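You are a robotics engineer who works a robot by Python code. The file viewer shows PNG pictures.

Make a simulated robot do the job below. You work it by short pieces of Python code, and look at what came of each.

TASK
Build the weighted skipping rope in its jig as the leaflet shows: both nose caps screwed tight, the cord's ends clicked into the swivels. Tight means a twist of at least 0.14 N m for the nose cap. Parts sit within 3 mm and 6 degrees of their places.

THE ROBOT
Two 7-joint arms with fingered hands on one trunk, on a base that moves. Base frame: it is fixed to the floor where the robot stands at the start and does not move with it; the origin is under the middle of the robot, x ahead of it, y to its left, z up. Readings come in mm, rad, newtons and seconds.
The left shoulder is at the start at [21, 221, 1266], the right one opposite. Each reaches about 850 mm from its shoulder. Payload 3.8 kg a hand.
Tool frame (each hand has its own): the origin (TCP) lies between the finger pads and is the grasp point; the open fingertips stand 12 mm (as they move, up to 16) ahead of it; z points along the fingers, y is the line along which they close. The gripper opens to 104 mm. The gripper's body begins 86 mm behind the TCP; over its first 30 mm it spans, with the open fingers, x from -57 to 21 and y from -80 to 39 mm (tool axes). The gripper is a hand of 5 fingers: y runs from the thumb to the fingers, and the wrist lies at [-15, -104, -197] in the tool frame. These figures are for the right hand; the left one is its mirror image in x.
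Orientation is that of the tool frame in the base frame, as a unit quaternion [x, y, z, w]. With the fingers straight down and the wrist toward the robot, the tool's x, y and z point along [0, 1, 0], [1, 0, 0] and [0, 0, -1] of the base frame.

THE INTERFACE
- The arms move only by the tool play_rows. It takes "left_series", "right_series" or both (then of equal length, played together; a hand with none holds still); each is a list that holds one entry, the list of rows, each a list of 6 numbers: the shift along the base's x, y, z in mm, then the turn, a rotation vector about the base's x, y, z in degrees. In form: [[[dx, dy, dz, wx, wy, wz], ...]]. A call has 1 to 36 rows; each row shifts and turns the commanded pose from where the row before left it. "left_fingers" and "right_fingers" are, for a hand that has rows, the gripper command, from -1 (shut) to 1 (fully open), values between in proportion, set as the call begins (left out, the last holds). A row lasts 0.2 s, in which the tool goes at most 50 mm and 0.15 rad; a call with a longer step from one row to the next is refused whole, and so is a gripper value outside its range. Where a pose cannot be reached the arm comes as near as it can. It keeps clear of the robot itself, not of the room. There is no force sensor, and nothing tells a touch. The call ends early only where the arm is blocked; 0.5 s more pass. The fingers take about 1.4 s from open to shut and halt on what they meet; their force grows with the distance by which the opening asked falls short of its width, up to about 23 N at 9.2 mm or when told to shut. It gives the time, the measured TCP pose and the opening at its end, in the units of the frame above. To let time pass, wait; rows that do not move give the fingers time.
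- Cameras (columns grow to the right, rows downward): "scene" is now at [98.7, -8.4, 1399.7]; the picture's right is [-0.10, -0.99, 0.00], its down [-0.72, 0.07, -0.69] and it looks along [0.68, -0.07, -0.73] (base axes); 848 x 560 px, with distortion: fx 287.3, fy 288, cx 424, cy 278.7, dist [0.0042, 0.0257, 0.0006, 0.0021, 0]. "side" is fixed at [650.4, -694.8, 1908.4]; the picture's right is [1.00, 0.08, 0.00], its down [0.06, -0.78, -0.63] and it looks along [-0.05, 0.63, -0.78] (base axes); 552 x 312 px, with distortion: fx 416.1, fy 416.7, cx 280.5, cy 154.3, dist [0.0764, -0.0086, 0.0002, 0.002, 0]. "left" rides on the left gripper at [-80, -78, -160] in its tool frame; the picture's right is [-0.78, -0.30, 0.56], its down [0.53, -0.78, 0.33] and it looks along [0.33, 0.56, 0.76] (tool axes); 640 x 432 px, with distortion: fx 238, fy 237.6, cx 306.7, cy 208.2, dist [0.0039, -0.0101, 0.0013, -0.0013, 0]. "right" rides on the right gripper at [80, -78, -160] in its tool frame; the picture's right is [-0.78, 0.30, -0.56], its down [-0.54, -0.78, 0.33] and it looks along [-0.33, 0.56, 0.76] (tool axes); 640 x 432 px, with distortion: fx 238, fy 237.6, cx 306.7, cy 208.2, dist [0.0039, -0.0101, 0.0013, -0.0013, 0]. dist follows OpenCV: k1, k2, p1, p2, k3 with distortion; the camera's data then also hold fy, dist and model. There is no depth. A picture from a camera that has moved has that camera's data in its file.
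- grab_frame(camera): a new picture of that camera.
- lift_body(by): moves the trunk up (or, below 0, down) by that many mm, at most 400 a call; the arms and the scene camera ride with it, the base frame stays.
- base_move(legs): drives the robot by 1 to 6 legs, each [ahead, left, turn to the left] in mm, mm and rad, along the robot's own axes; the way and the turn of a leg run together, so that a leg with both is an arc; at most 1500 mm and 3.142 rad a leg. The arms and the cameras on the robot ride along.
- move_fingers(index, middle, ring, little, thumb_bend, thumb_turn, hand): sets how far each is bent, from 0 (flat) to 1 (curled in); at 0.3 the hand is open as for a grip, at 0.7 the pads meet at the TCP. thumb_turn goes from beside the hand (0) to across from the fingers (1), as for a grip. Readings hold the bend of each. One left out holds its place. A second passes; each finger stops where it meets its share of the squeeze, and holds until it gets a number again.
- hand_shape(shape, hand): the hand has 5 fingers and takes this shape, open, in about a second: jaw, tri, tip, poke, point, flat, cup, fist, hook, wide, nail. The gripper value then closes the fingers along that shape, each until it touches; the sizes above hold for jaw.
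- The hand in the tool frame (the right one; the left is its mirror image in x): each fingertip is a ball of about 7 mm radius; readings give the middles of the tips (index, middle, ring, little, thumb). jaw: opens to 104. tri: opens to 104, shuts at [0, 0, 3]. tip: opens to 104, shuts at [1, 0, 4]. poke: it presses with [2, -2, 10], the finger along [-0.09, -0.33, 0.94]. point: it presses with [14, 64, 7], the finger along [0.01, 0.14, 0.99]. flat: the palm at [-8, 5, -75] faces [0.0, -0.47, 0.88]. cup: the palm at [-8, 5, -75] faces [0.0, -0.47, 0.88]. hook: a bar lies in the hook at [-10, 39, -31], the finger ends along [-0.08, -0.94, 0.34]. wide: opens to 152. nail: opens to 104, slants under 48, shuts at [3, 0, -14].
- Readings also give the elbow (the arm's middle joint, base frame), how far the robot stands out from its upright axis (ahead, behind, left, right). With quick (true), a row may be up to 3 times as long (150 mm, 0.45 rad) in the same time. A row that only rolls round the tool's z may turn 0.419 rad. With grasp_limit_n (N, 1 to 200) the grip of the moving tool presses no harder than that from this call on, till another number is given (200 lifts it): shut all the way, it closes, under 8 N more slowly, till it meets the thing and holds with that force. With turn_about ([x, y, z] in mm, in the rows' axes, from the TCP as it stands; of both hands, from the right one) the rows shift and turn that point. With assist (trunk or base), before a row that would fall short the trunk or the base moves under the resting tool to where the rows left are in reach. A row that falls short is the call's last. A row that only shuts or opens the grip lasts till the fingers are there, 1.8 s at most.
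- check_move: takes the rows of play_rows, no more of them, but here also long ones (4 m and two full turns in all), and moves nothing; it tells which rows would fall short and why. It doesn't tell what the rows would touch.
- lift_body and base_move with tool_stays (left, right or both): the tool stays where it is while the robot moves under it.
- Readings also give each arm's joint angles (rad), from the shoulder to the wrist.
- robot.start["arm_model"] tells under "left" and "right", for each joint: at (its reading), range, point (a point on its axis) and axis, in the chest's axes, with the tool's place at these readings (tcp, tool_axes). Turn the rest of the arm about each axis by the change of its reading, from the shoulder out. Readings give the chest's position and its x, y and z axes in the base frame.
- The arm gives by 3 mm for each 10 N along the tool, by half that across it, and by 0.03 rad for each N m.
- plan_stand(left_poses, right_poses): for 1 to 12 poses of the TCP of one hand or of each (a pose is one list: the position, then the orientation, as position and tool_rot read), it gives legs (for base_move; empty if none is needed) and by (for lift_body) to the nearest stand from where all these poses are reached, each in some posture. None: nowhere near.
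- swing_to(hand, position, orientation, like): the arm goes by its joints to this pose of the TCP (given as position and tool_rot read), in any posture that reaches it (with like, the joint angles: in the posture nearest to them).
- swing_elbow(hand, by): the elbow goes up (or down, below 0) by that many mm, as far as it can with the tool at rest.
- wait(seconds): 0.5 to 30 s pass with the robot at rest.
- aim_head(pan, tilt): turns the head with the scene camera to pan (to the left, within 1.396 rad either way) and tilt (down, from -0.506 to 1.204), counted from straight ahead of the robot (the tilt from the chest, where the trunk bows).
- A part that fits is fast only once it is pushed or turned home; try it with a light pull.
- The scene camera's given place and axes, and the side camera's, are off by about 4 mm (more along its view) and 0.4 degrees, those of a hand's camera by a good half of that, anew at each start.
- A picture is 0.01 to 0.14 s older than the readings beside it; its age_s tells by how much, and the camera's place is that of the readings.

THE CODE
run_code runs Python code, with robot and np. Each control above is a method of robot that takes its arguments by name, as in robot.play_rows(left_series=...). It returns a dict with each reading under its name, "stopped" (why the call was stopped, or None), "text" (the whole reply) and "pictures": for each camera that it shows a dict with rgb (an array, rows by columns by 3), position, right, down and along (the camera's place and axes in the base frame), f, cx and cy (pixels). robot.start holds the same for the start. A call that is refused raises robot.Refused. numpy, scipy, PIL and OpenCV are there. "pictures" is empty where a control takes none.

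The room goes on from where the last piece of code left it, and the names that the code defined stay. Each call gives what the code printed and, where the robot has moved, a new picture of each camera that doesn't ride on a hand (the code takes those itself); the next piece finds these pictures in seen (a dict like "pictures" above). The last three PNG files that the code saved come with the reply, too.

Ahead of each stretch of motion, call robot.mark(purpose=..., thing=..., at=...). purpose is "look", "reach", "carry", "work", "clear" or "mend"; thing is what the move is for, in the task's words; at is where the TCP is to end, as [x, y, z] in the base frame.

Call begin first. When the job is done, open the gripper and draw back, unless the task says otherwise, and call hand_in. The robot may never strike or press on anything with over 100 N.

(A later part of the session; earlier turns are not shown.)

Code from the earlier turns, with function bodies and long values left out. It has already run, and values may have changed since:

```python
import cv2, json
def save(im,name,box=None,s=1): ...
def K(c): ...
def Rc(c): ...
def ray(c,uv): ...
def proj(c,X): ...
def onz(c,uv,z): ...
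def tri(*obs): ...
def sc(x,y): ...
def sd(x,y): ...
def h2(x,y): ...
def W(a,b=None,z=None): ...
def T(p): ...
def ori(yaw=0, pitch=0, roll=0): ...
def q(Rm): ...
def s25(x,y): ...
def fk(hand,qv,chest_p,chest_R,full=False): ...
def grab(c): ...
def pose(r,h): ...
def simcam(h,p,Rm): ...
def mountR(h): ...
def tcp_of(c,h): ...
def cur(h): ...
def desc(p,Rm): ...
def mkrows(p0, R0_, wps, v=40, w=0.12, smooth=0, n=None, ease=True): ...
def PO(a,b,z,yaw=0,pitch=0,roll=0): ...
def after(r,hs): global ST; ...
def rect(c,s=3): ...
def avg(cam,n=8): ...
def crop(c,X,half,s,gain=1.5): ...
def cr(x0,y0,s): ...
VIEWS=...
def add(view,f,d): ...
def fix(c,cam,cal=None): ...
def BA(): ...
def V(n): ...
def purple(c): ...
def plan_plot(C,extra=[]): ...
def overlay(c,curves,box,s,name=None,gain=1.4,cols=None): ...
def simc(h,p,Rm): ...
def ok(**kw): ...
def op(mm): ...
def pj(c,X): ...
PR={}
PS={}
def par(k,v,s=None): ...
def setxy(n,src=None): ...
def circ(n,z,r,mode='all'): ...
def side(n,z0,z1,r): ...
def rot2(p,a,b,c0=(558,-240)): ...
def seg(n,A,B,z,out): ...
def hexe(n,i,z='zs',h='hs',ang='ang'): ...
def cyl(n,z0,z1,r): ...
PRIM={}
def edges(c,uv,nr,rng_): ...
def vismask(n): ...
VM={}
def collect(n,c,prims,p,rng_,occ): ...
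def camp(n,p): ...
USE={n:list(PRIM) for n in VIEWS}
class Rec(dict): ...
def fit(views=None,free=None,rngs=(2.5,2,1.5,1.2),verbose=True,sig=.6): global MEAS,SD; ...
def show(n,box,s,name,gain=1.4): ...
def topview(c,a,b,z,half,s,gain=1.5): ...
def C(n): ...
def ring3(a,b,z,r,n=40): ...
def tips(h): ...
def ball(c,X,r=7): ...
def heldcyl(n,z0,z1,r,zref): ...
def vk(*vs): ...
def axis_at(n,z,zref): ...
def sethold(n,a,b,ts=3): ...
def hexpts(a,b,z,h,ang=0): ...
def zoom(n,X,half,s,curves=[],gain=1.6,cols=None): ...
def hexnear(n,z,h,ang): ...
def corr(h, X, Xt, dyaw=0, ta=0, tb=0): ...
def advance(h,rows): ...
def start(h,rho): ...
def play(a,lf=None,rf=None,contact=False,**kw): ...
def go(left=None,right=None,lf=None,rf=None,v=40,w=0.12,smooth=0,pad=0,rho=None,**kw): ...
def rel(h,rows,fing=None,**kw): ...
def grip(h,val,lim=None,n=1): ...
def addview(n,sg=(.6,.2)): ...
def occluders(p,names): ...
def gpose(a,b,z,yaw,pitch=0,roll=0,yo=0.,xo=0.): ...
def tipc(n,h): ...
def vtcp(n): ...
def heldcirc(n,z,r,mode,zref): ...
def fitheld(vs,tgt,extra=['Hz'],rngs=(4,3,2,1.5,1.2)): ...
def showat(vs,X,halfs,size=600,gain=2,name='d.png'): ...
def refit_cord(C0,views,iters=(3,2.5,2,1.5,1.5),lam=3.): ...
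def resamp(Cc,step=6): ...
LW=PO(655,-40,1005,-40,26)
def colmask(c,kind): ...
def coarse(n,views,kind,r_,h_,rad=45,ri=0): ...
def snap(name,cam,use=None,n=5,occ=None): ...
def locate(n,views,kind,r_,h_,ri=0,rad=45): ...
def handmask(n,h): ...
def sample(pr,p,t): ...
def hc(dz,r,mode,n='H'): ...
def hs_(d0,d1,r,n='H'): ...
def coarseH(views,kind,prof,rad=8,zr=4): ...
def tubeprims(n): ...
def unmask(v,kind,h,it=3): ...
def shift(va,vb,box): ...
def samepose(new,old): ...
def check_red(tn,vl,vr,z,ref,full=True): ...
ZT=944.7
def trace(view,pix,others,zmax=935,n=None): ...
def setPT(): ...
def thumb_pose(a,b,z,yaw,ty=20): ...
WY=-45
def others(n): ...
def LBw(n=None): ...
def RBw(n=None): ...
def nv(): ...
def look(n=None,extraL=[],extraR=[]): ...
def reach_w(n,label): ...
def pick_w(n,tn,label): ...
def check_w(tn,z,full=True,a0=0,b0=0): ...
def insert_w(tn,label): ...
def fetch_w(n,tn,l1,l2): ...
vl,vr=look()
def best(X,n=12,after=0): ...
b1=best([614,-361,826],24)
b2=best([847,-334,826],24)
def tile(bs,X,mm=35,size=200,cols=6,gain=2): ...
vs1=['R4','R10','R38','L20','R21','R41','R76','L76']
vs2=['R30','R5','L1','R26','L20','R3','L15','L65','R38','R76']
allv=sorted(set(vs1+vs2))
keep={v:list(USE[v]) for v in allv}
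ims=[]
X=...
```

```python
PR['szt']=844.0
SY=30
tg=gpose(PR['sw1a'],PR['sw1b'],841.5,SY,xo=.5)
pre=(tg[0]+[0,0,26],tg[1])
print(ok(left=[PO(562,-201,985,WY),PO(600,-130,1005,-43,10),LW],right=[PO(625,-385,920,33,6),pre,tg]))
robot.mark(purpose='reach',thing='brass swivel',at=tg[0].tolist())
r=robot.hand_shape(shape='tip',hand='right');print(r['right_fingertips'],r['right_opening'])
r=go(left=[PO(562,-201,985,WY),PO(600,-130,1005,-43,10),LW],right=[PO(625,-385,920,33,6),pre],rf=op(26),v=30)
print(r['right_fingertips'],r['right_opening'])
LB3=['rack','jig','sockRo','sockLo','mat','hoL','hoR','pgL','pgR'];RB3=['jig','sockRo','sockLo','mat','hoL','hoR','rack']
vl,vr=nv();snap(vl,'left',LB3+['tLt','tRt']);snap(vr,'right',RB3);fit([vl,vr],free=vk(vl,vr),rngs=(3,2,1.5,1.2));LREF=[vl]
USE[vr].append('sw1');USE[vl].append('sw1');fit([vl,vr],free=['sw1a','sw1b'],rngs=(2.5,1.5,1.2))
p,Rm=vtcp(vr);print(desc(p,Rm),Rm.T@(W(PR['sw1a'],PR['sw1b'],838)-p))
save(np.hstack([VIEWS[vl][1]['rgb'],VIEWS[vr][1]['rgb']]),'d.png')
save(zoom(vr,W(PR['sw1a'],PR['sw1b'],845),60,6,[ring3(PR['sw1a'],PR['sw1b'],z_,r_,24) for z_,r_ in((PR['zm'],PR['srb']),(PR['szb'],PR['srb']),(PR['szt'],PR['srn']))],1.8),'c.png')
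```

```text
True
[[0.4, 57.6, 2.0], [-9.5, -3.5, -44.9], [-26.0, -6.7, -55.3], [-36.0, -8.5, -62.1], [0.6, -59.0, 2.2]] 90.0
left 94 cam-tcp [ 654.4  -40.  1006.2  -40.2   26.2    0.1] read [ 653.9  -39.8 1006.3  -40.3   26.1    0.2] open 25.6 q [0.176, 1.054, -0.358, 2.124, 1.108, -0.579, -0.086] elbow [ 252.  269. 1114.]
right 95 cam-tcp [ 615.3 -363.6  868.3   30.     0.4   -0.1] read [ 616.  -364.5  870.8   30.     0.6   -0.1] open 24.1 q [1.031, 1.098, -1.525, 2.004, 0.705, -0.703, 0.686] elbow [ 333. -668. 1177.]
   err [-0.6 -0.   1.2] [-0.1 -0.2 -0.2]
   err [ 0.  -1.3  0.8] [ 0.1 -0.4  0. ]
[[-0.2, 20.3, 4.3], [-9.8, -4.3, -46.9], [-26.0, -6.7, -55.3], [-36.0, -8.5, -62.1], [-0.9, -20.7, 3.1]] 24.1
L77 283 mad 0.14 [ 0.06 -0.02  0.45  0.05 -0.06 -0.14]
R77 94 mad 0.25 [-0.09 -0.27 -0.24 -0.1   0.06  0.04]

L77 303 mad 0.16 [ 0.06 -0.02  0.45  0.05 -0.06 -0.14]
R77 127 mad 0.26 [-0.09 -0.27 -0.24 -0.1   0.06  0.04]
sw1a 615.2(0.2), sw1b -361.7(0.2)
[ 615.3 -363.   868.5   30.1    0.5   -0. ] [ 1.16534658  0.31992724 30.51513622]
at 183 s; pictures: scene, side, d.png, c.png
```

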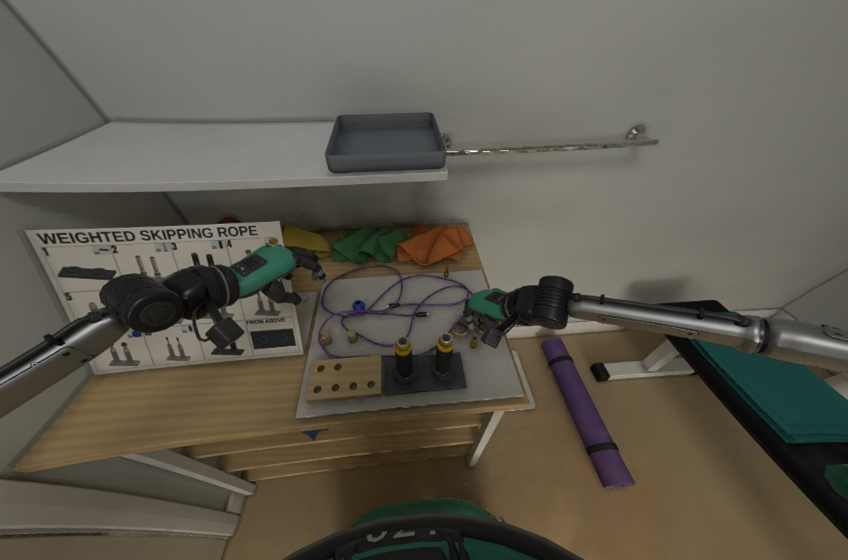

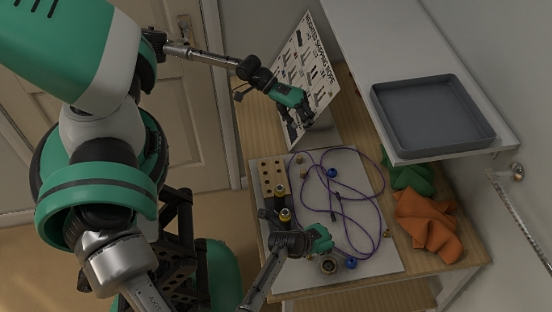

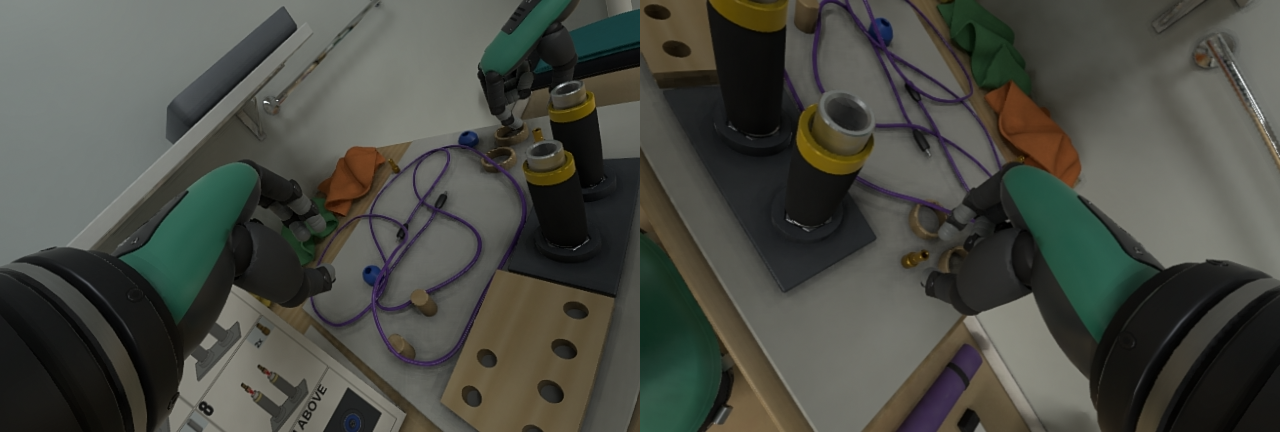

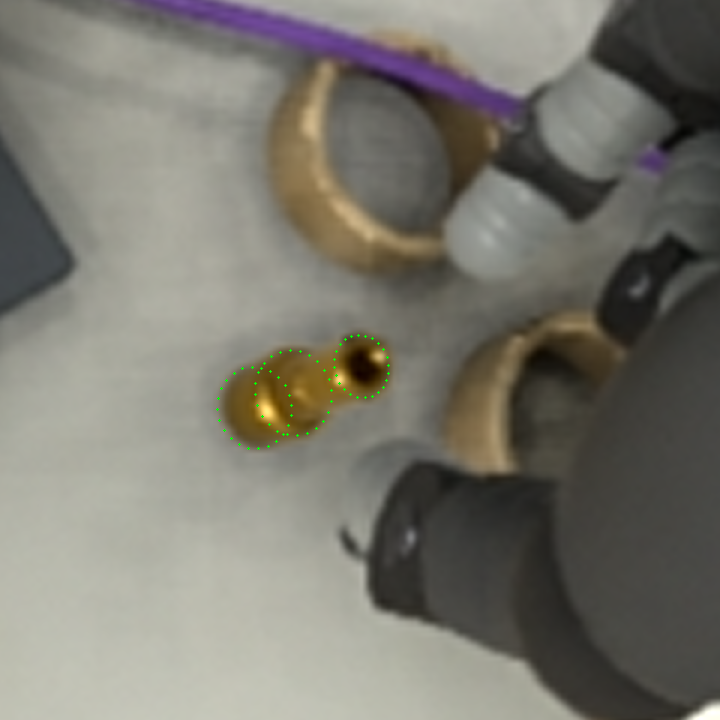

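```python
def look2(extraR=[],extraL=['tLt','tRt'],vb=False):
    vl,vr=nv();snap(vl,'left',LB3+extraL);snap(vr,'right',RB3+extraR);samepose(vl,LREF[0]);fit([vl,vr],free=vk(vl,vr),rngs=(2.5,1.5,1.2),verbose=vb);LREF[0]=vl;return vl,vr
def swc(n): return [ring3(PR[n+'a'],PR[n+'b'],z_,r_,24) for z_,r_ in((PR['zm'],PR['srb']),(PR['szb'],PR['srb']),(PR['szt'],PR['srn']))]
p,Rm=vtcp(vr);d=T(W(PR['sw1a'],PR['sw1b'],841.3)-p);print(d)
r=rel('right',[[d[0]*.5,d[1]*.5,d[2]*.35],[d[0]*.3,d[1]*.3,d[2]*.45],[0,0,d[2]*.2]])
vl,vr=look2();p,Rm=vtcp(vr);e=Rm.T@(W(PR['sw1a'],PR['sw1b'],838)-p);print(desc(p,Rm),e,r['right_fingertips'])
a_=zoom(vr,W(PR['sw1a'],PR['sw1b'],838),50,6,swc('sw1')+tipc(vr,'right') if 0 else swc('sw1'),1.8)
assert abs(e[0])<1.6 and abs(e[1])<2.5
r=grip('right',-1,6)
vl,vr=look2()
save(np.hstack([a_,zoom(vr,W(PR['sw1a'],PR['sw1b'],838),50,6,swc('sw1'),1.8)]),'c.png')
```

```text
[ -0.08652871   1.26880571 -27.21256412]
right 96 cam-tcp [ 615.7 -361.4  840.8   30.1    0.5   -0.1] read [ 616.2 -362.8  842.3   30.     0.6   -0.1] open 24.1 q [0.981, 1.056, -1.532, 1.939, 0.644, -0.66, 0.707] elbow [ 336. -664. 1166.]
   err [0.5 0.1 0.4] [ 0.1 -0.5  0.1]
[ 615.5 -361.6  841.1   30.     0.5   -0.1] [ 0.09410732 -0.33529834  3.06042569] [[-0.2, 20.3, 4.3], [-9.8, -4.3, -46.9], [-26.0, -6.7, -55.3], [-36.0, -8.5, -62.1], [-0.9, -20.7, 3.1]]
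right 97 cam-tcp [ 615.7 -361.7  840.6   30.     0.5   -0.1] read [ 616.4 -363.   842.1   30.     0.6   -0.1] open 5.0 q [0.981, 1.058, -1.531, 1.939, 0.644, -0.66, 0.707] elbow [ 336. -662. 1166.]
   err [ 0.5 -0.2 -0.1] [ 0.1 -0.5  0. ]
[[1.1, 7.3, 3.5], [-9.2, -3.7, -50.9], [-25.4, -6.8, -58.9], [-36.3, -6.9, -65.6], [-0.3, -12.1, 3.8]]
at 185 s; pictures: scene, side, c.png
```

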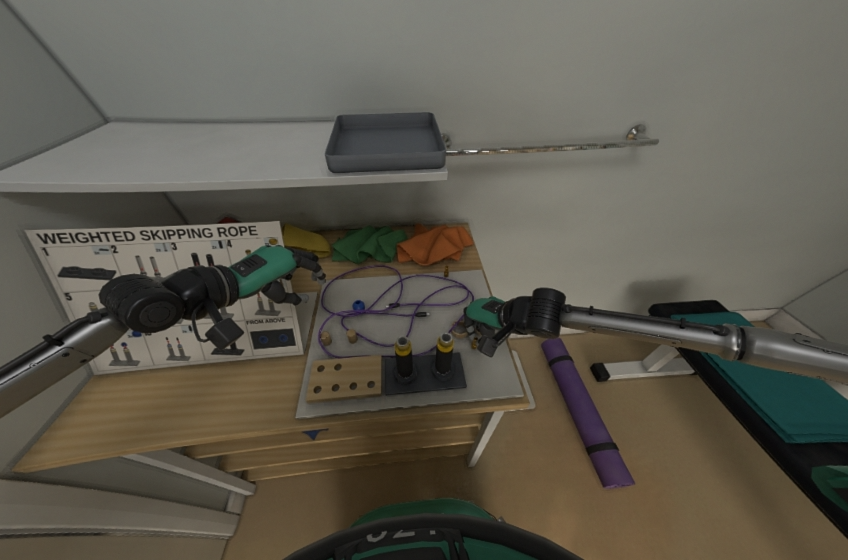

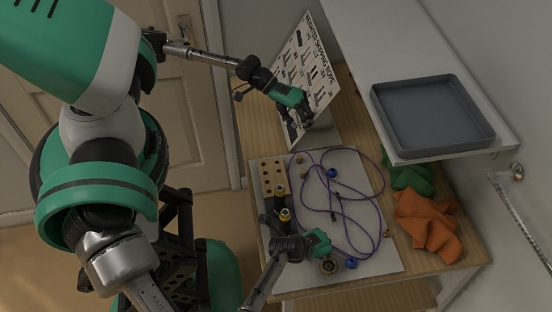

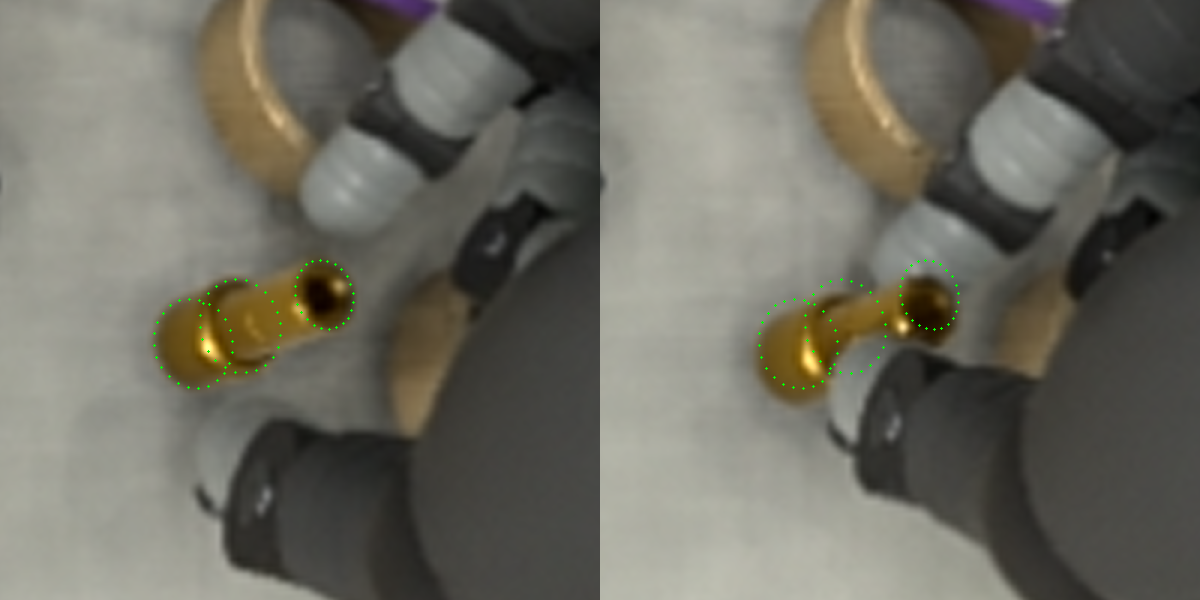

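```python
def brass(c):
    a=c['rgb'].astype(float);R_,G_,B_=a[...,0],a[...,1],a[...,2];s=R_+G_+B_+15
    return ((R_-B_)/s>.3)&(R_>G_*1.15)&(R_<1.7*G_)
SWH=[hc(0,6.6,'near'),hs_(0,14,6.6),hs_(16,26,4.55),hc(35.8,4.55,'far')]
def check_s(tn,z,full=True):
    vl,vr=look2(['tLt' if tn=='tR' else 'tRt'],['tLt','tRt'] if tn=='tR' else ['tRt','tLt'])
    p,Rm=vtcp(vr);X=T(p+Rm@np.array([SOFF[0],SOFF[1],SOFF[2]]))
    sethold('H',X[0],X[1],4);par('Hz',X[2],1.5);PRIM['H']=SWH if full else SWH[2:]
    fitheld([vl,vr],tn,extra=['Hz'],rngs=(3,2.5,2,1.5,1.2));print('above',PR['Hz']-ZT,desc(*vtcp(vr)),'in tool',(Rm.T@(W(PR['Ha'],PR['Hb'],PR['Hz'])-p)).round(1));showat([vl,vr],[PR['Ha'],PR['Hb'],960],[42,36],gain=1.8);return vl,vr
p,Rm=cur('right');a0,b0,z0=T(p);SOFF=[.3,-2.4,z0-PR['zm']]
tg=gpose(PR['tLa'],PR['tLb'],ZT+3+SOFF[2],35,yo=SOFF[1],xo=SOFF[0]);at,bt,zt_=T(tg[0])
robot.mark(purpose='carry',thing='brass swivel into the left core',at=(tg[0]-[0,0,18]).tolist())
r=go(right=[PO(a0,b0,z0+35,30),PO(a0-2,-335,955,31),PO(598,-265,zt_+14,33),PO(at+4,bt-10,zt_+14,35),PO(at,bt,zt_+8,35),tg],v=28);print(r['right_fingertips'])
vl,vr=check_s('tL',ZT+3)
```

```text
right 98 cam-tcp [ 563.  -200.8  980.3   35.     0.3   -0. ] read [ 563.5 -203.   983.6   35.     0.2    0.1] open 4.5 q [1.203, 0.742, -1.464, 2.215, 0.723, -1.187, 0.927] elbow [ 415. -599. 1176.]
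   err [1.3 1.1 0.2] [ 0.2 -0.3 -0. ]
[[1.1, 7.3, 3.5], [-7.7, -1.7, -58.8], [-24.8, -3.7, -66.5], [-37.3, -6.1, -70.9], [-0.3, -12.1, 3.8]]
L80 282 mad 0.15 [ 0.15  0.14  0.36  0.1  -0.07 -0.14]
R80 220 mad 0.13 [ 0.05  0.42 -0.87  0.17 -0.05  0.06]
Ha 559.8(0.3), Hb -203.0(0.5), Hta 0.3(0.9), Htb 1.4(1.6), Hz 949.1(0.6)
OFF 0.26 0.01 tilt 0.3 1.4
above 4.361261740864279 [ 562.2 -201.9  980.8   34.9    0.2   -0.2] in tool [ 0.5 -2.8 31.8]
at 188 s; pictures: scene, side, d.png
```

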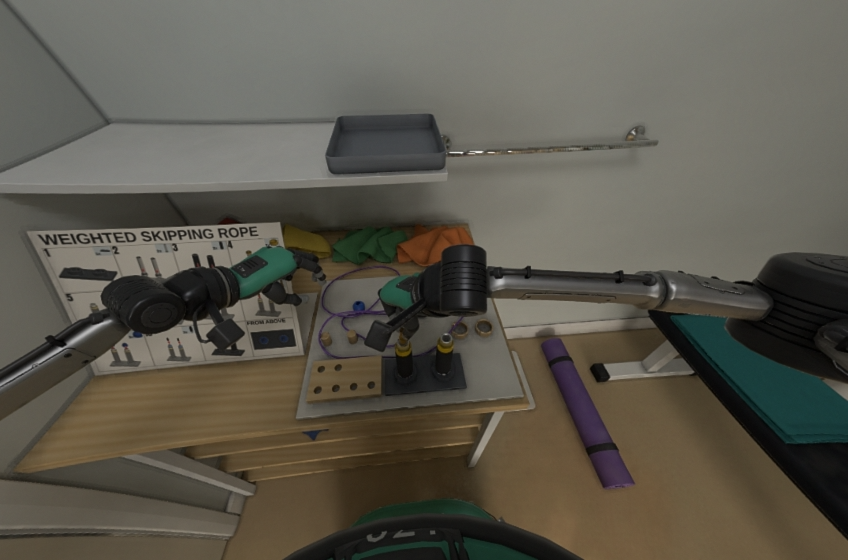

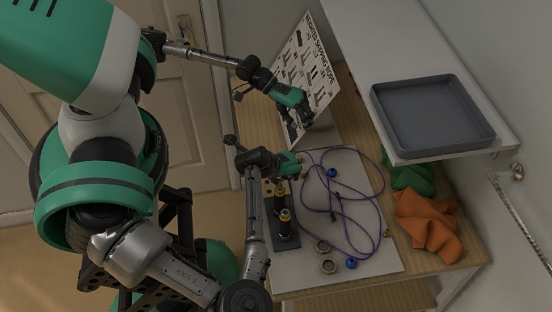

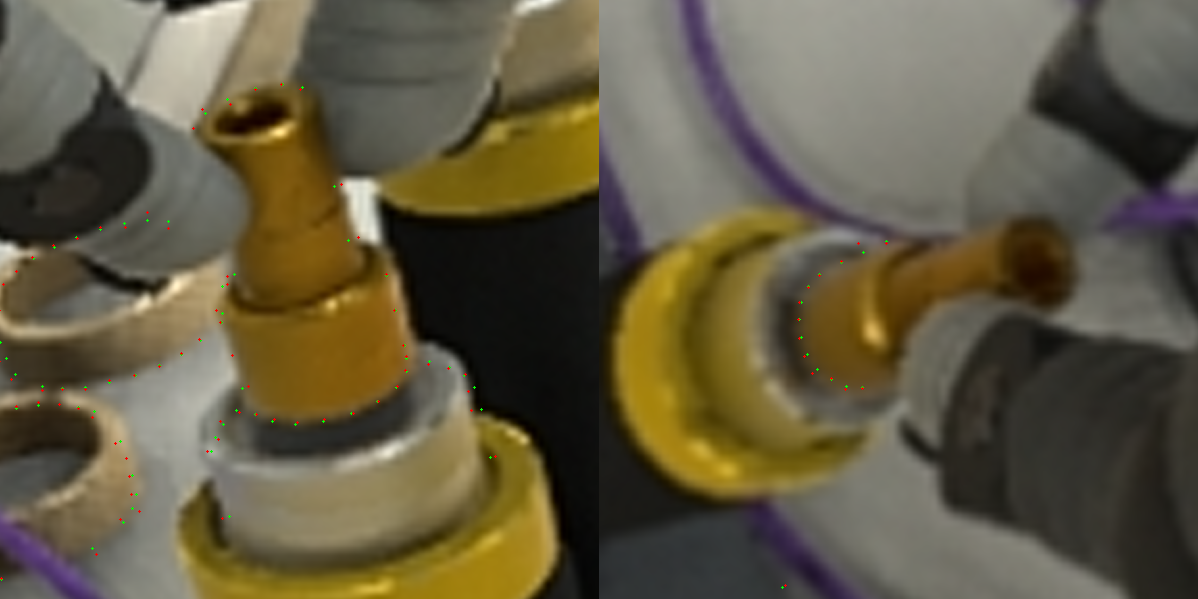

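```python
r=rel('right',[[-.2,0,-2.5],[0,0,-4],[0,0,-5],[0,0,-4]],contact=True)
vl,vr=check_s('tL',ZT-11,False)
```

```text
right 99 cam-tcp [ 561.7 -200.7  964.3   35.     0.3    0.1] read [ 562.9 -202.7  965.4   35.     0.2    0.1] open 2.7 q [1.171, 0.738, -1.484, 2.197, 0.681, -1.162, 0.93] elbow [ 412. -594. 1170.]
   err [ 0.1  1.1 -0.4] [ 0.2 -0.2  0. ]
L81 259 mad 0.13 [ 0.16  0.2   0.43  0.11 -0.07 -0.12]
R81 212 mad 0.12 [ 0.29 -0.03 -1.47  0.15 -0.21  0.02]
Ha 558.2(1.2), Hb -201.5(2.8), Hta 2.2(2.1), Htb 0.3(3.8), Hz 933.7(1.5)
OFF -1.39 1.55 tilt 2.2 0.3
above -10.982114477643677 [ 561.2 -201.7  965.9   34.9    0.3   -0.2] in tool [ 2.  -2.6 32.2]
at 189 s; pictures: scene, side, d.png
```

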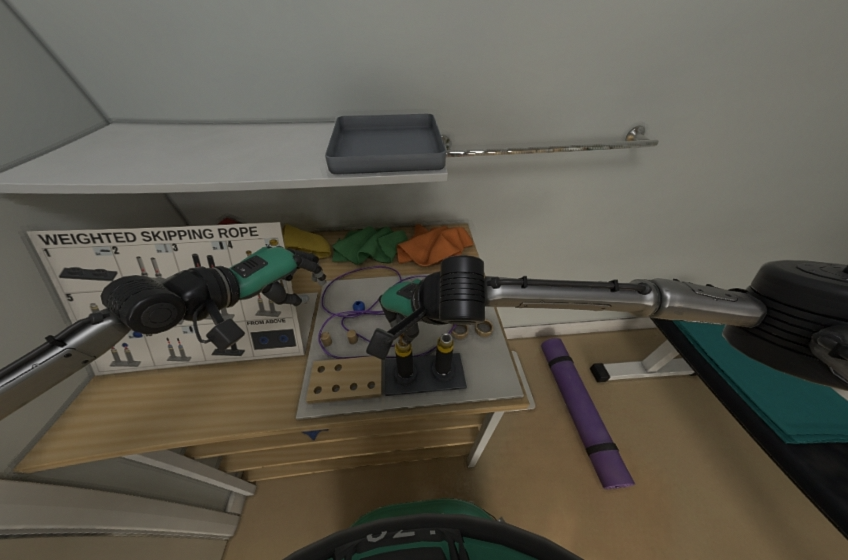

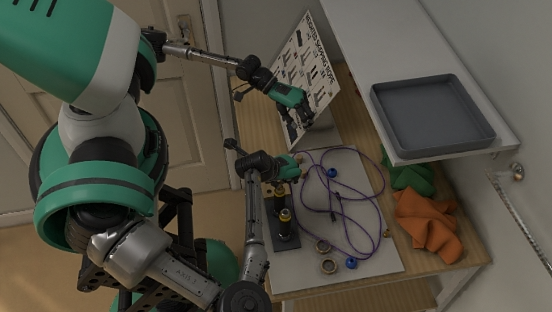

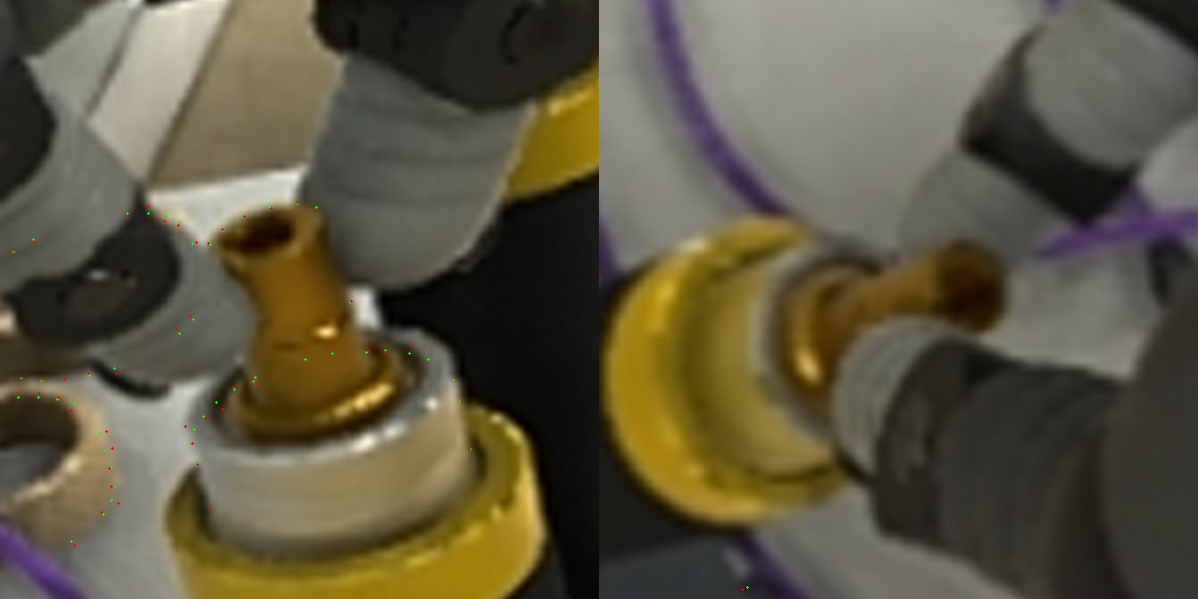

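```python
robot.mark(purpose='clear',thing='brass swivel',at=W(561,-202,990).tolist())
r=grip('right',op(28))
vl,vr=look2(['tRt'],['tLt','tRt'])
def seat_s(vs,tn,z=930):
    sethold('H',PR[tn+'a'],PR[tn+'b'],2);par('Ha',PR[tn+'a'],1);par('Hb',PR[tn+'b'],1);par('Hz',z,5);PRIM['H']=[hs_(19,34,4.55),hc(35.8,4.55,'far')]
    for v in vs:
        if 'H' not in USE[v]: USE[v].append('H')
    fit(vs,free=['Ha','Hb','Hta','Htb','Hz'],rngs=(4,3,2,1.5));PS.pop('Ha');PS.pop('Hb');print('top',PR['Hz']+35.8)
X=W(PR['tLa'],PR['tLb'],950)
cv=[ring3(PR['tLa'],PR['tLb'],z_,4.5,24) for z_ in(955,965)]
save(np.hstack([zoom(vl,X,42,7,cv,1.8),zoom(vr,X,42,7,cv,1.8)]),'c.png')
```

```text
right 100 cam-tcp [ 561.6 -200.8  964.6   35.     0.3    0. ] read [ 562.8 -202.8  965.6   35.     0.2    0.1] open 27.5 q [1.171, 0.738, -1.484, 2.197, 0.681, -1.162, 0.93] elbow [ 412. -594. 1170.]
   err [-0.   1.1 -0.2] [ 0.2 -0.2  0. ]
[[-0.8, 20.3, 4.3], [-9.5, -3.9, -48.4], [-24.3, -7.1, -56.3], [-36.1, -8.0, -62.7], [-0.6, -22.5, 2.9]]
at 191 s; pictures: scene, side, c.png
```

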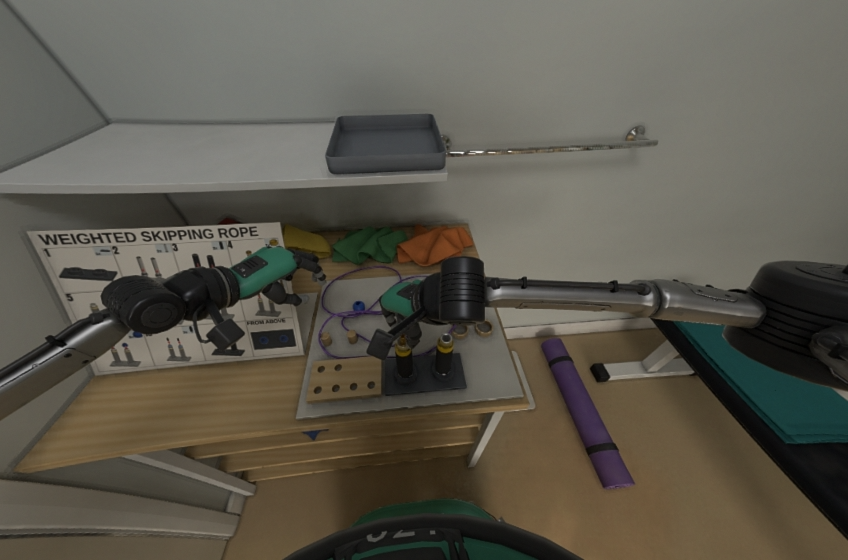

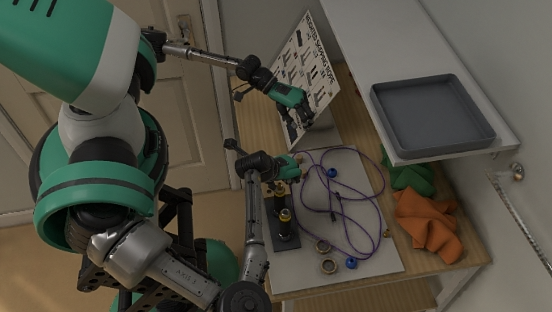

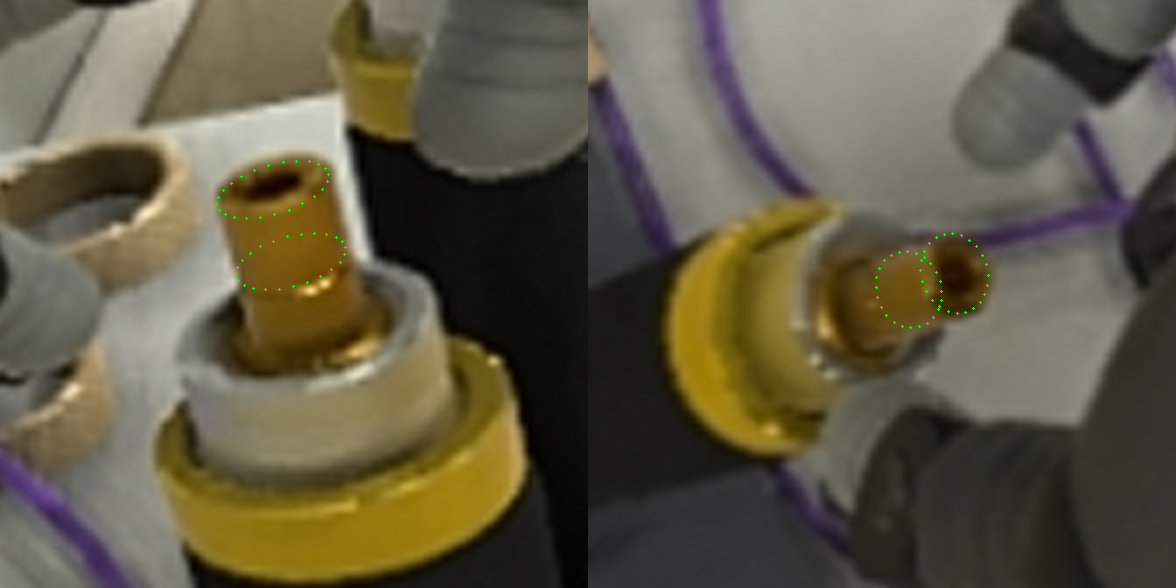

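```python
SY=10
tg=gpose(PR['sw2a'],PR['sw2b'],841.5,SY,xo=.5,yo=-1.5)
pre=(tg[0]+[0,0,26],tg[1])
wp=[PO(562,-201,992,35),PO(620,-230,992,30),PO(740,-295,945,18),PO(835,-330,890,SY),pre]
print(ok(right=wp+[tg]))
ims=[]
for v in ['R5','L1','R76','L20','R35','R80']:
    im=topview(C(v),860,-334,808,70,3,1.8);cv2.circle(im,(int(210),int(210+14*3)),4,(0,255,0),-1);ims.append(im)
save(np.vstack([np.hstack(ims[:3]),np.hstack(ims[3:])]),'c.png')
```

```text
True
at 191 s; pictures: scene, side, c.png
```

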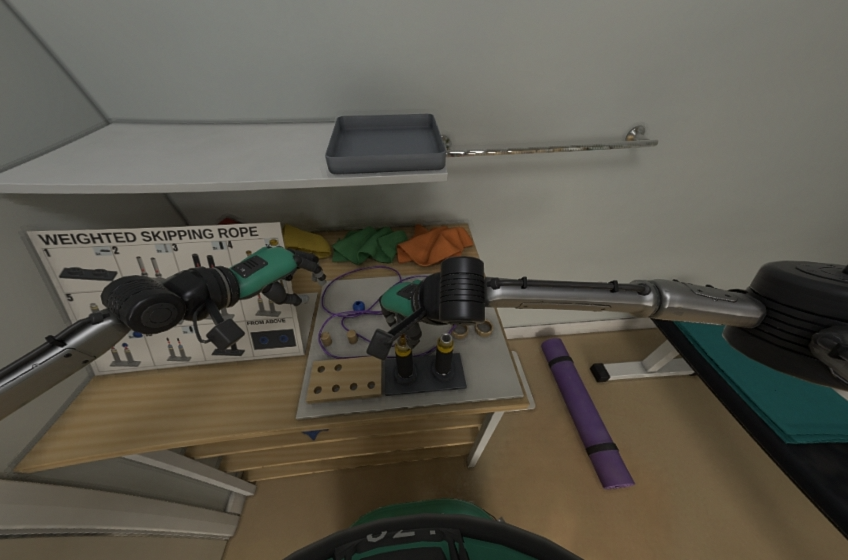

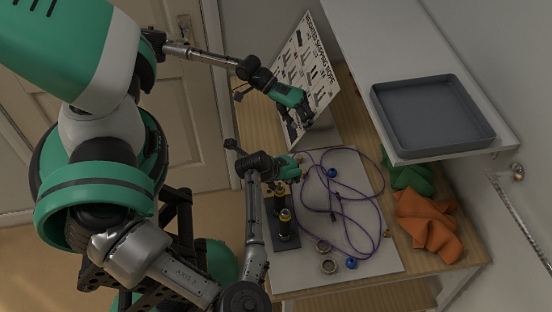

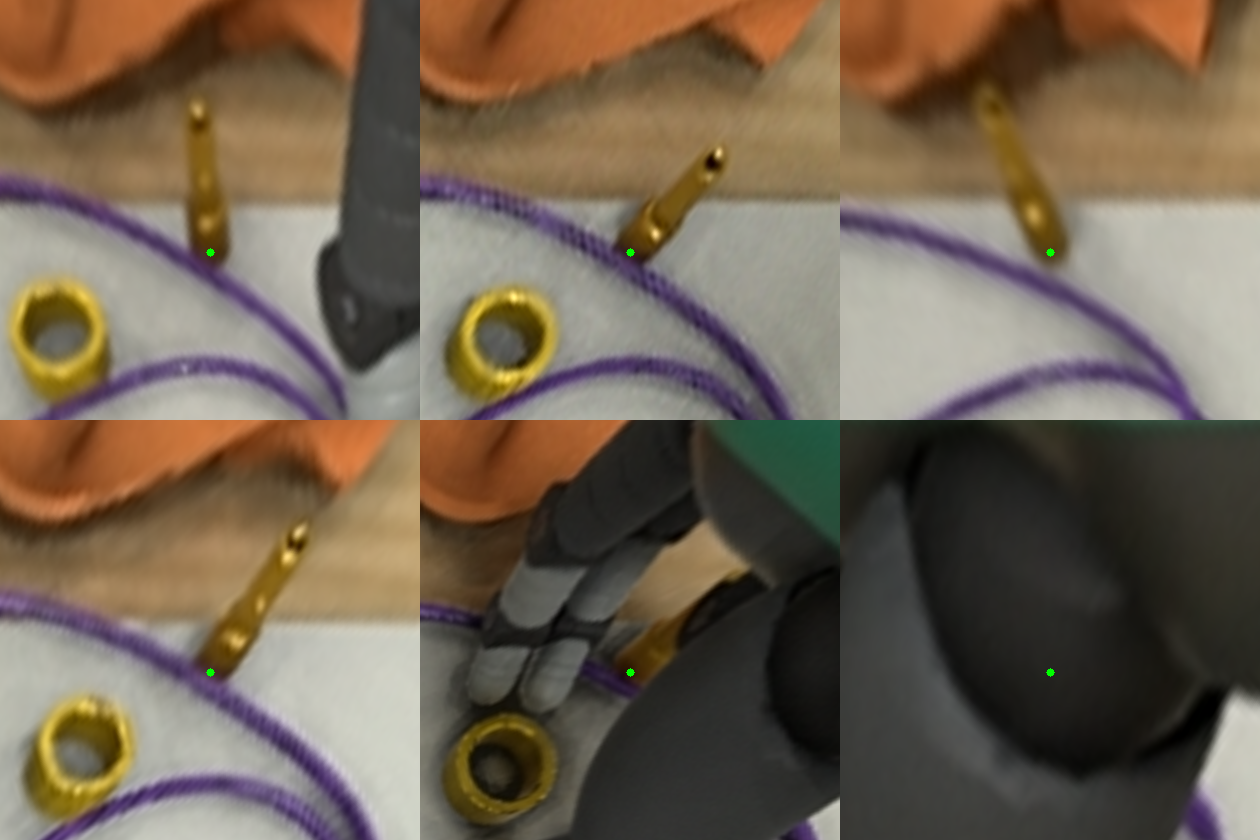

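```python
robot.mark(purpose='reach',thing='second brass swivel',at=tg[0].tolist())
r=go(right=wp,v=32,rf=op(26))
vl,vr=look2()
USE[vr].append('sw2');USE[vl].append('sw2');fit([vl,vr],free=['sw2a','sw2b'],rngs=(3,2.5,1.5,1.2))
p,Rm=vtcp(vr);print(desc(p,Rm),Rm.T@(W(PR['sw2a'],PR['sw2b'],838)-p))
save(np.hstack([VIEWS[vl][1]['rgb'],VIEWS[vr][1]['rgb']]),'d.png')
save(zoom(vr,W(PR['sw2a'],PR['sw2b'],845),60,6,swc('sw2'),1.8),'c.png')
```

```text
right 101 cam-tcp [ 845.7 -334.7  869.    10.3    0.4   -0.2] read [ 847.3 -335.8  869.8   10.2    0.5   -0.1] open 26.3 q [1.173, 0.379, -1.384, 0.904, 0.927, -0.737, 0.511] elbow [ 458. -500. 1151.]
   err [-2.3 -0.2  1.5] [-0.1 -0.5  0.3]
L83 301 mad 0.15 [ 0.17  0.15  0.46  0.11 -0.08 -0.14]
R83 54 mad 0.13 [ 0.13 -0.16  0.05 -0.05 -0.07 -0.09]
sw2a 847.1(0.3), sw2b -334.9(0.2)
[ 846.1 -334.7  869.2   10.2    0.5   -0.2] [-0.24552056  0.63850412 31.19104326]
at 194 s; pictures: scene, side, d.png, c.png
```

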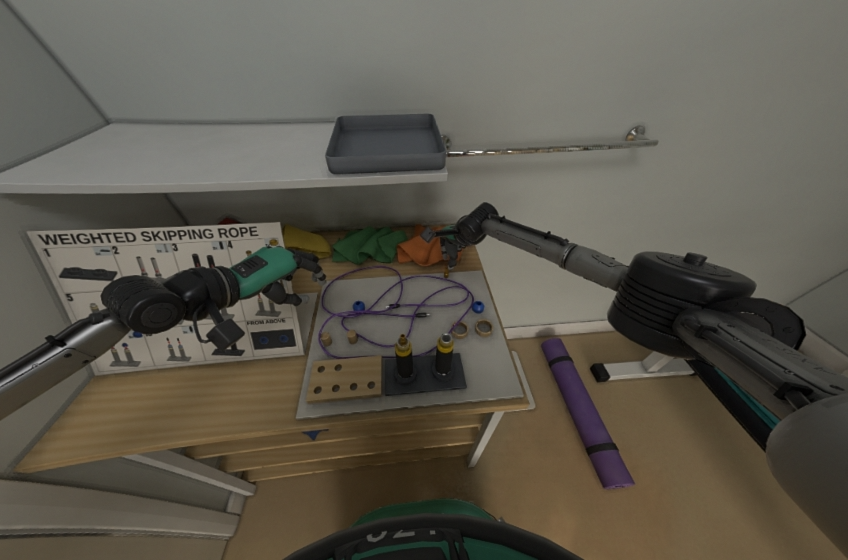

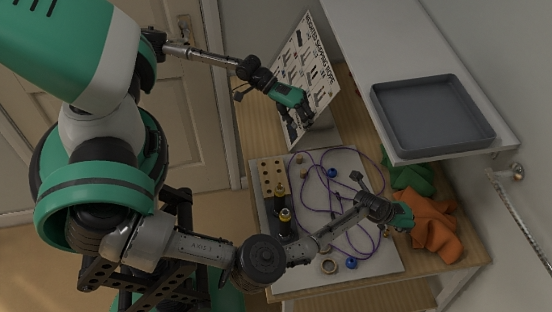

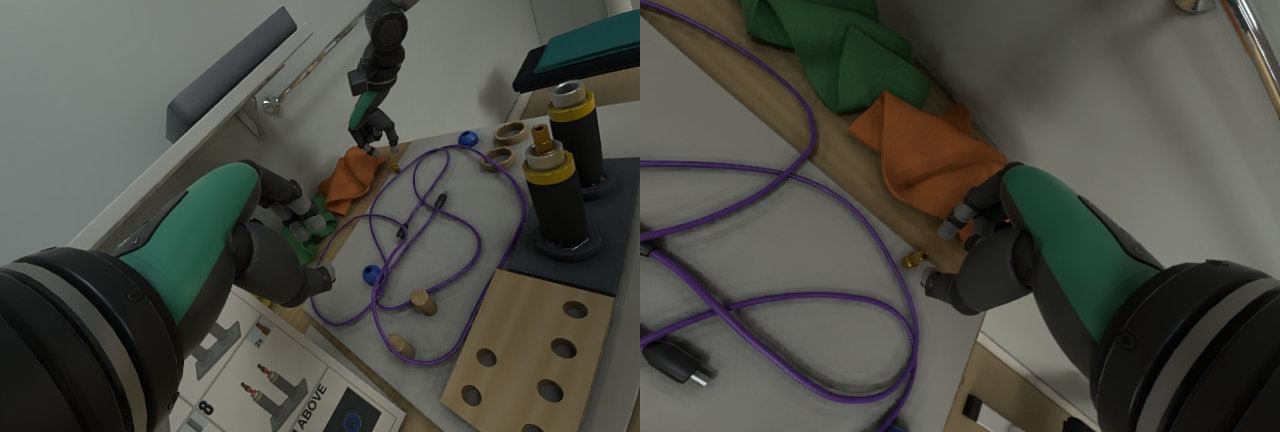

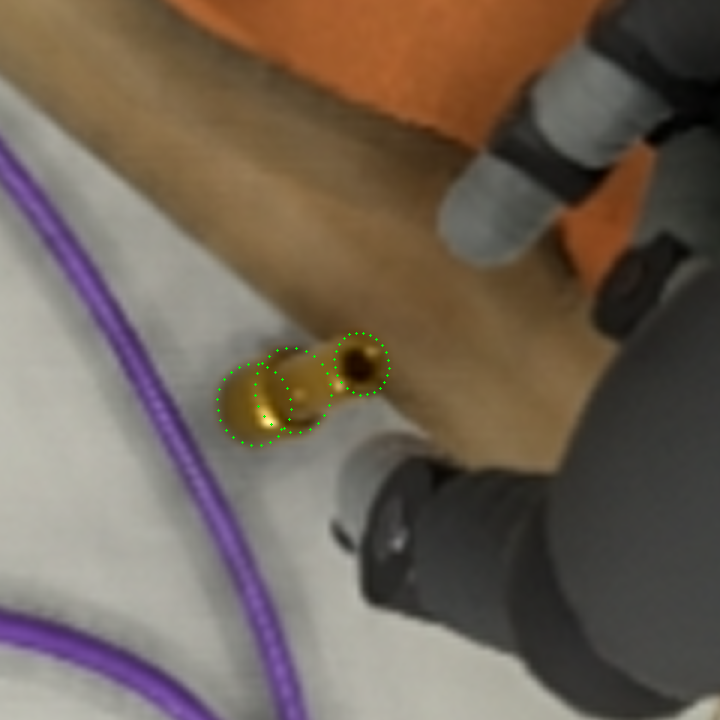

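```python
p,Rm=vtcp(vr);d=T(gpose(PR['sw2a'],PR['sw2b'],841.3,SY,xo=.3,yo=-1.3)[0]-p);print(d)
r=rel('right',[[d[0]*.5,d[1]*.5,d[2]*.35],[d[0]*.4,d[1]*.4,d[2]*.45],[0,0,d[2]*.2]])
vl,vr=look2();USE[vr].append('sw2');fit([vr],free=vk(vr),rngs=(2.5,1.5,1.2));p,Rm=vtcp(vr);e=Rm.T@(W(PR['sw2a'],PR['sw2b'],838)-p);print(desc(p,Rm),e,r['right_fingertips'])
a_=zoom(vr,W(PR['sw2a'],PR['sw2b'],838),50,6,swc('sw2'),1.8);save(a_,'c.png')
assert abs(e[0])<1.6 and abs(e[1]+1)<2.5
r=grip('right',-1,6)
vl,vr=look2()
save(np.hstack([a_,zoom(vr,W(PR['sw2a'],PR['sw2b'],838),50,6,swc('sw2'),1.8)]),'c.png')
```

```text
[  2.314393    -0.23504138 -27.88264567]
right 102 cam-tcp [ 849.  -334.2  840.4   10.2    0.6   -0.1] read [ 849.1 -336.   843.2   10.2    0.5   -0.1] open 26.3 q [1.138, 0.316, -1.379, 0.782, 0.935, -0.67, 0.459] elbow [ 458. -486. 1141.]
   err [-1.   0.6  0.6] [ 0.  -0.6  0.2]
R84 49 mad 0.16 [ 0.18  0.37 -0.11  0.12 -0.04  0.12]

[ 848.6 -335.   840.4   10.2    0.4   -0.2] [ 0.37776551 -1.49335388  2.43119843] [[0.7, 21.0, 4.4], [-9.5, -3.9, -48.4], [-24.9, -6.9, -54.1], [-36.1, -8.0, -62.7], [0.8, -20.5, 3.2]]
right 103 cam-tcp [ 849.  -334.1  840.1   10.2    0.6   -0. ] read [ 849.1 -335.9  843.    10.2    0.5   -0.1] open 3.7 q [1.138, 0.316, -1.379, 0.782, 0.935, -0.668, 0.461] elbow [ 458. -486. 1141.]
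   err [-1.   0.6  0.4] [ 0.1 -0.6  0.2]
[[1.3, 6.2, 4.1], [-8.9, -3.0, -48.7], [-25.9, -7.2, -56.4], [-35.4, -7.6, -63.8], [-0.3, -12.8, 2.5]]
at 196 s; pictures: scene, side, c.png
```

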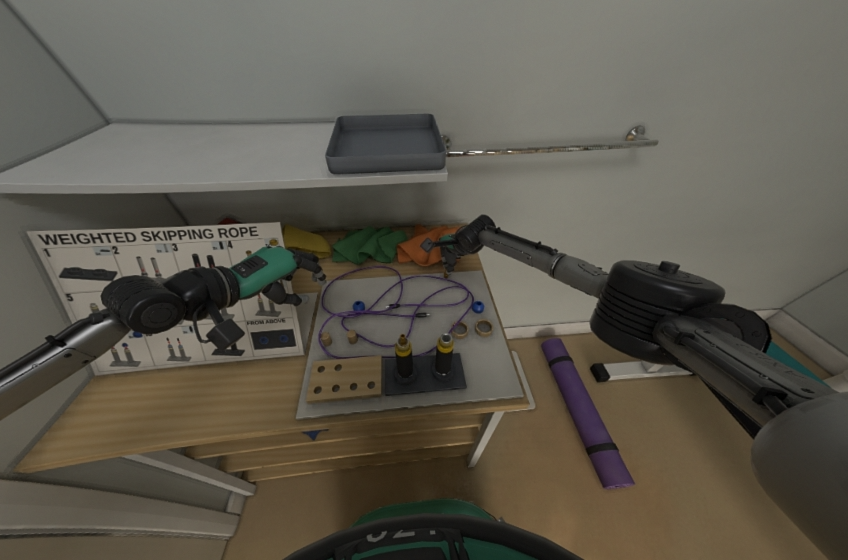

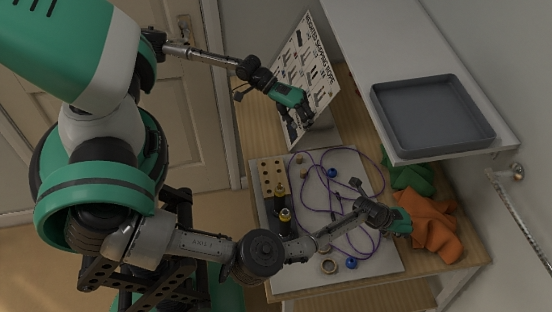

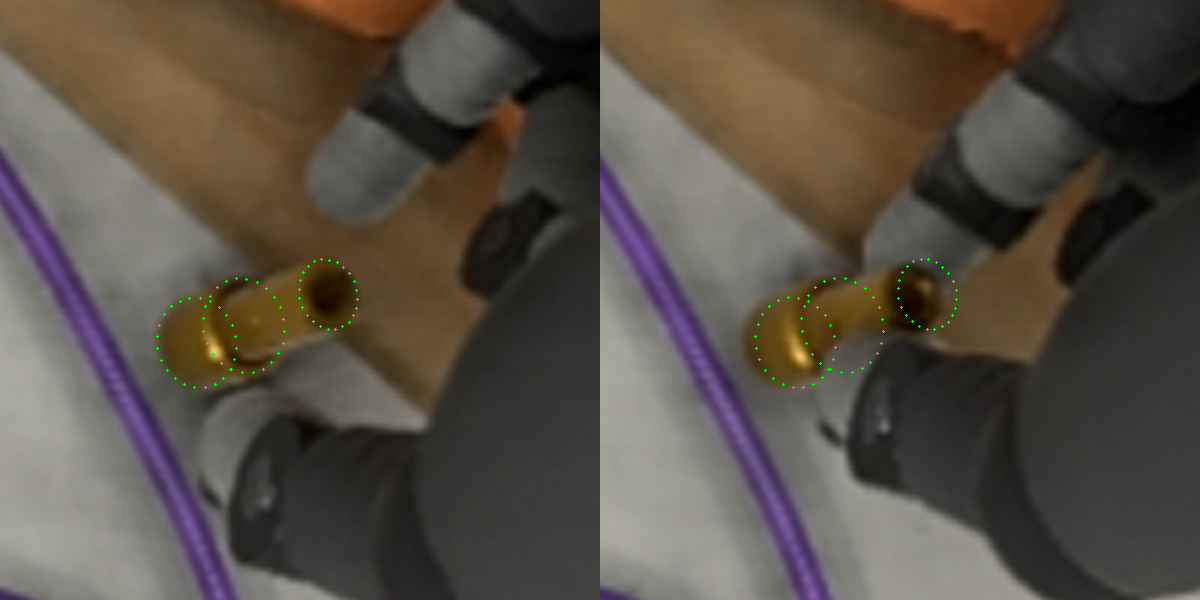

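```python
p,Rm=cur('right');a0,b0,z0=T(p);SOFF=[1.8,-3,z0-PR['zm']]
tg=gpose(PR['tRa'],PR['tRb'],ZT+3.5+SOFF[2],30,yo=SOFF[1],xo=SOFF[0]);at,bt,zt_=T(tg[0])
robot.mark(purpose='carry',thing='brass swivel into the right core',at=(tg[0]-[0,0,16]).tolist())
r=go(right=[PO(a0,b0,z0+25,SY),PO(790,-325,905,13),PO(660,-300,zt_+8,25),PO(at+14,bt-2,zt_+14,30),PO(at,bt,zt_+8,30),tg],v=30);print(r['right_fingertips'])
vl,vr=check_s('tR',ZT+3)
```

```text
right 104 cam-tcp [ 562.  -284.3  981.6   30.1    0.2    0.3] read [ 565.  -284.7  983.6   30.1    0.3    0.2] open 0.5 q [1.182, 1.031, -1.438, 2.328, 0.766, -1.094, 0.885] elbow [ 362. -657. 1197.]
   err [-1.4 -1.1  1.5] [ 0.3 -0.1  0.1]
[[1.0, 6.9, 4.4], [-7.6, -2.7, -56.1], [-24.6, -4.9, -63.0], [-35.8, -5.7, -68.8], [-0.2, -11.1, 3.4]]
L86 305 mad 0.18 [ 0.22  0.02  0.42  0.08 -0.08 -0.14]
R86 197 mad 0.14 [-0.2  -0.43  0.49  0.05 -0.05  0.07]
Ha 556.0(0.3), Hb -282.4(0.4), Hta 2.4(0.9), Htb 2.4(1.8), Hz 948.8(0.5)
OFF -3.83 0.69 tilt 2.4 2.4
above 4.064428058752583 [ 562.4 -284.1  981.4   30.1    0.2    0.2] in tool [ 4.5 -4.6 32.6]
at 200 s; pictures: scene, side, d.png
```

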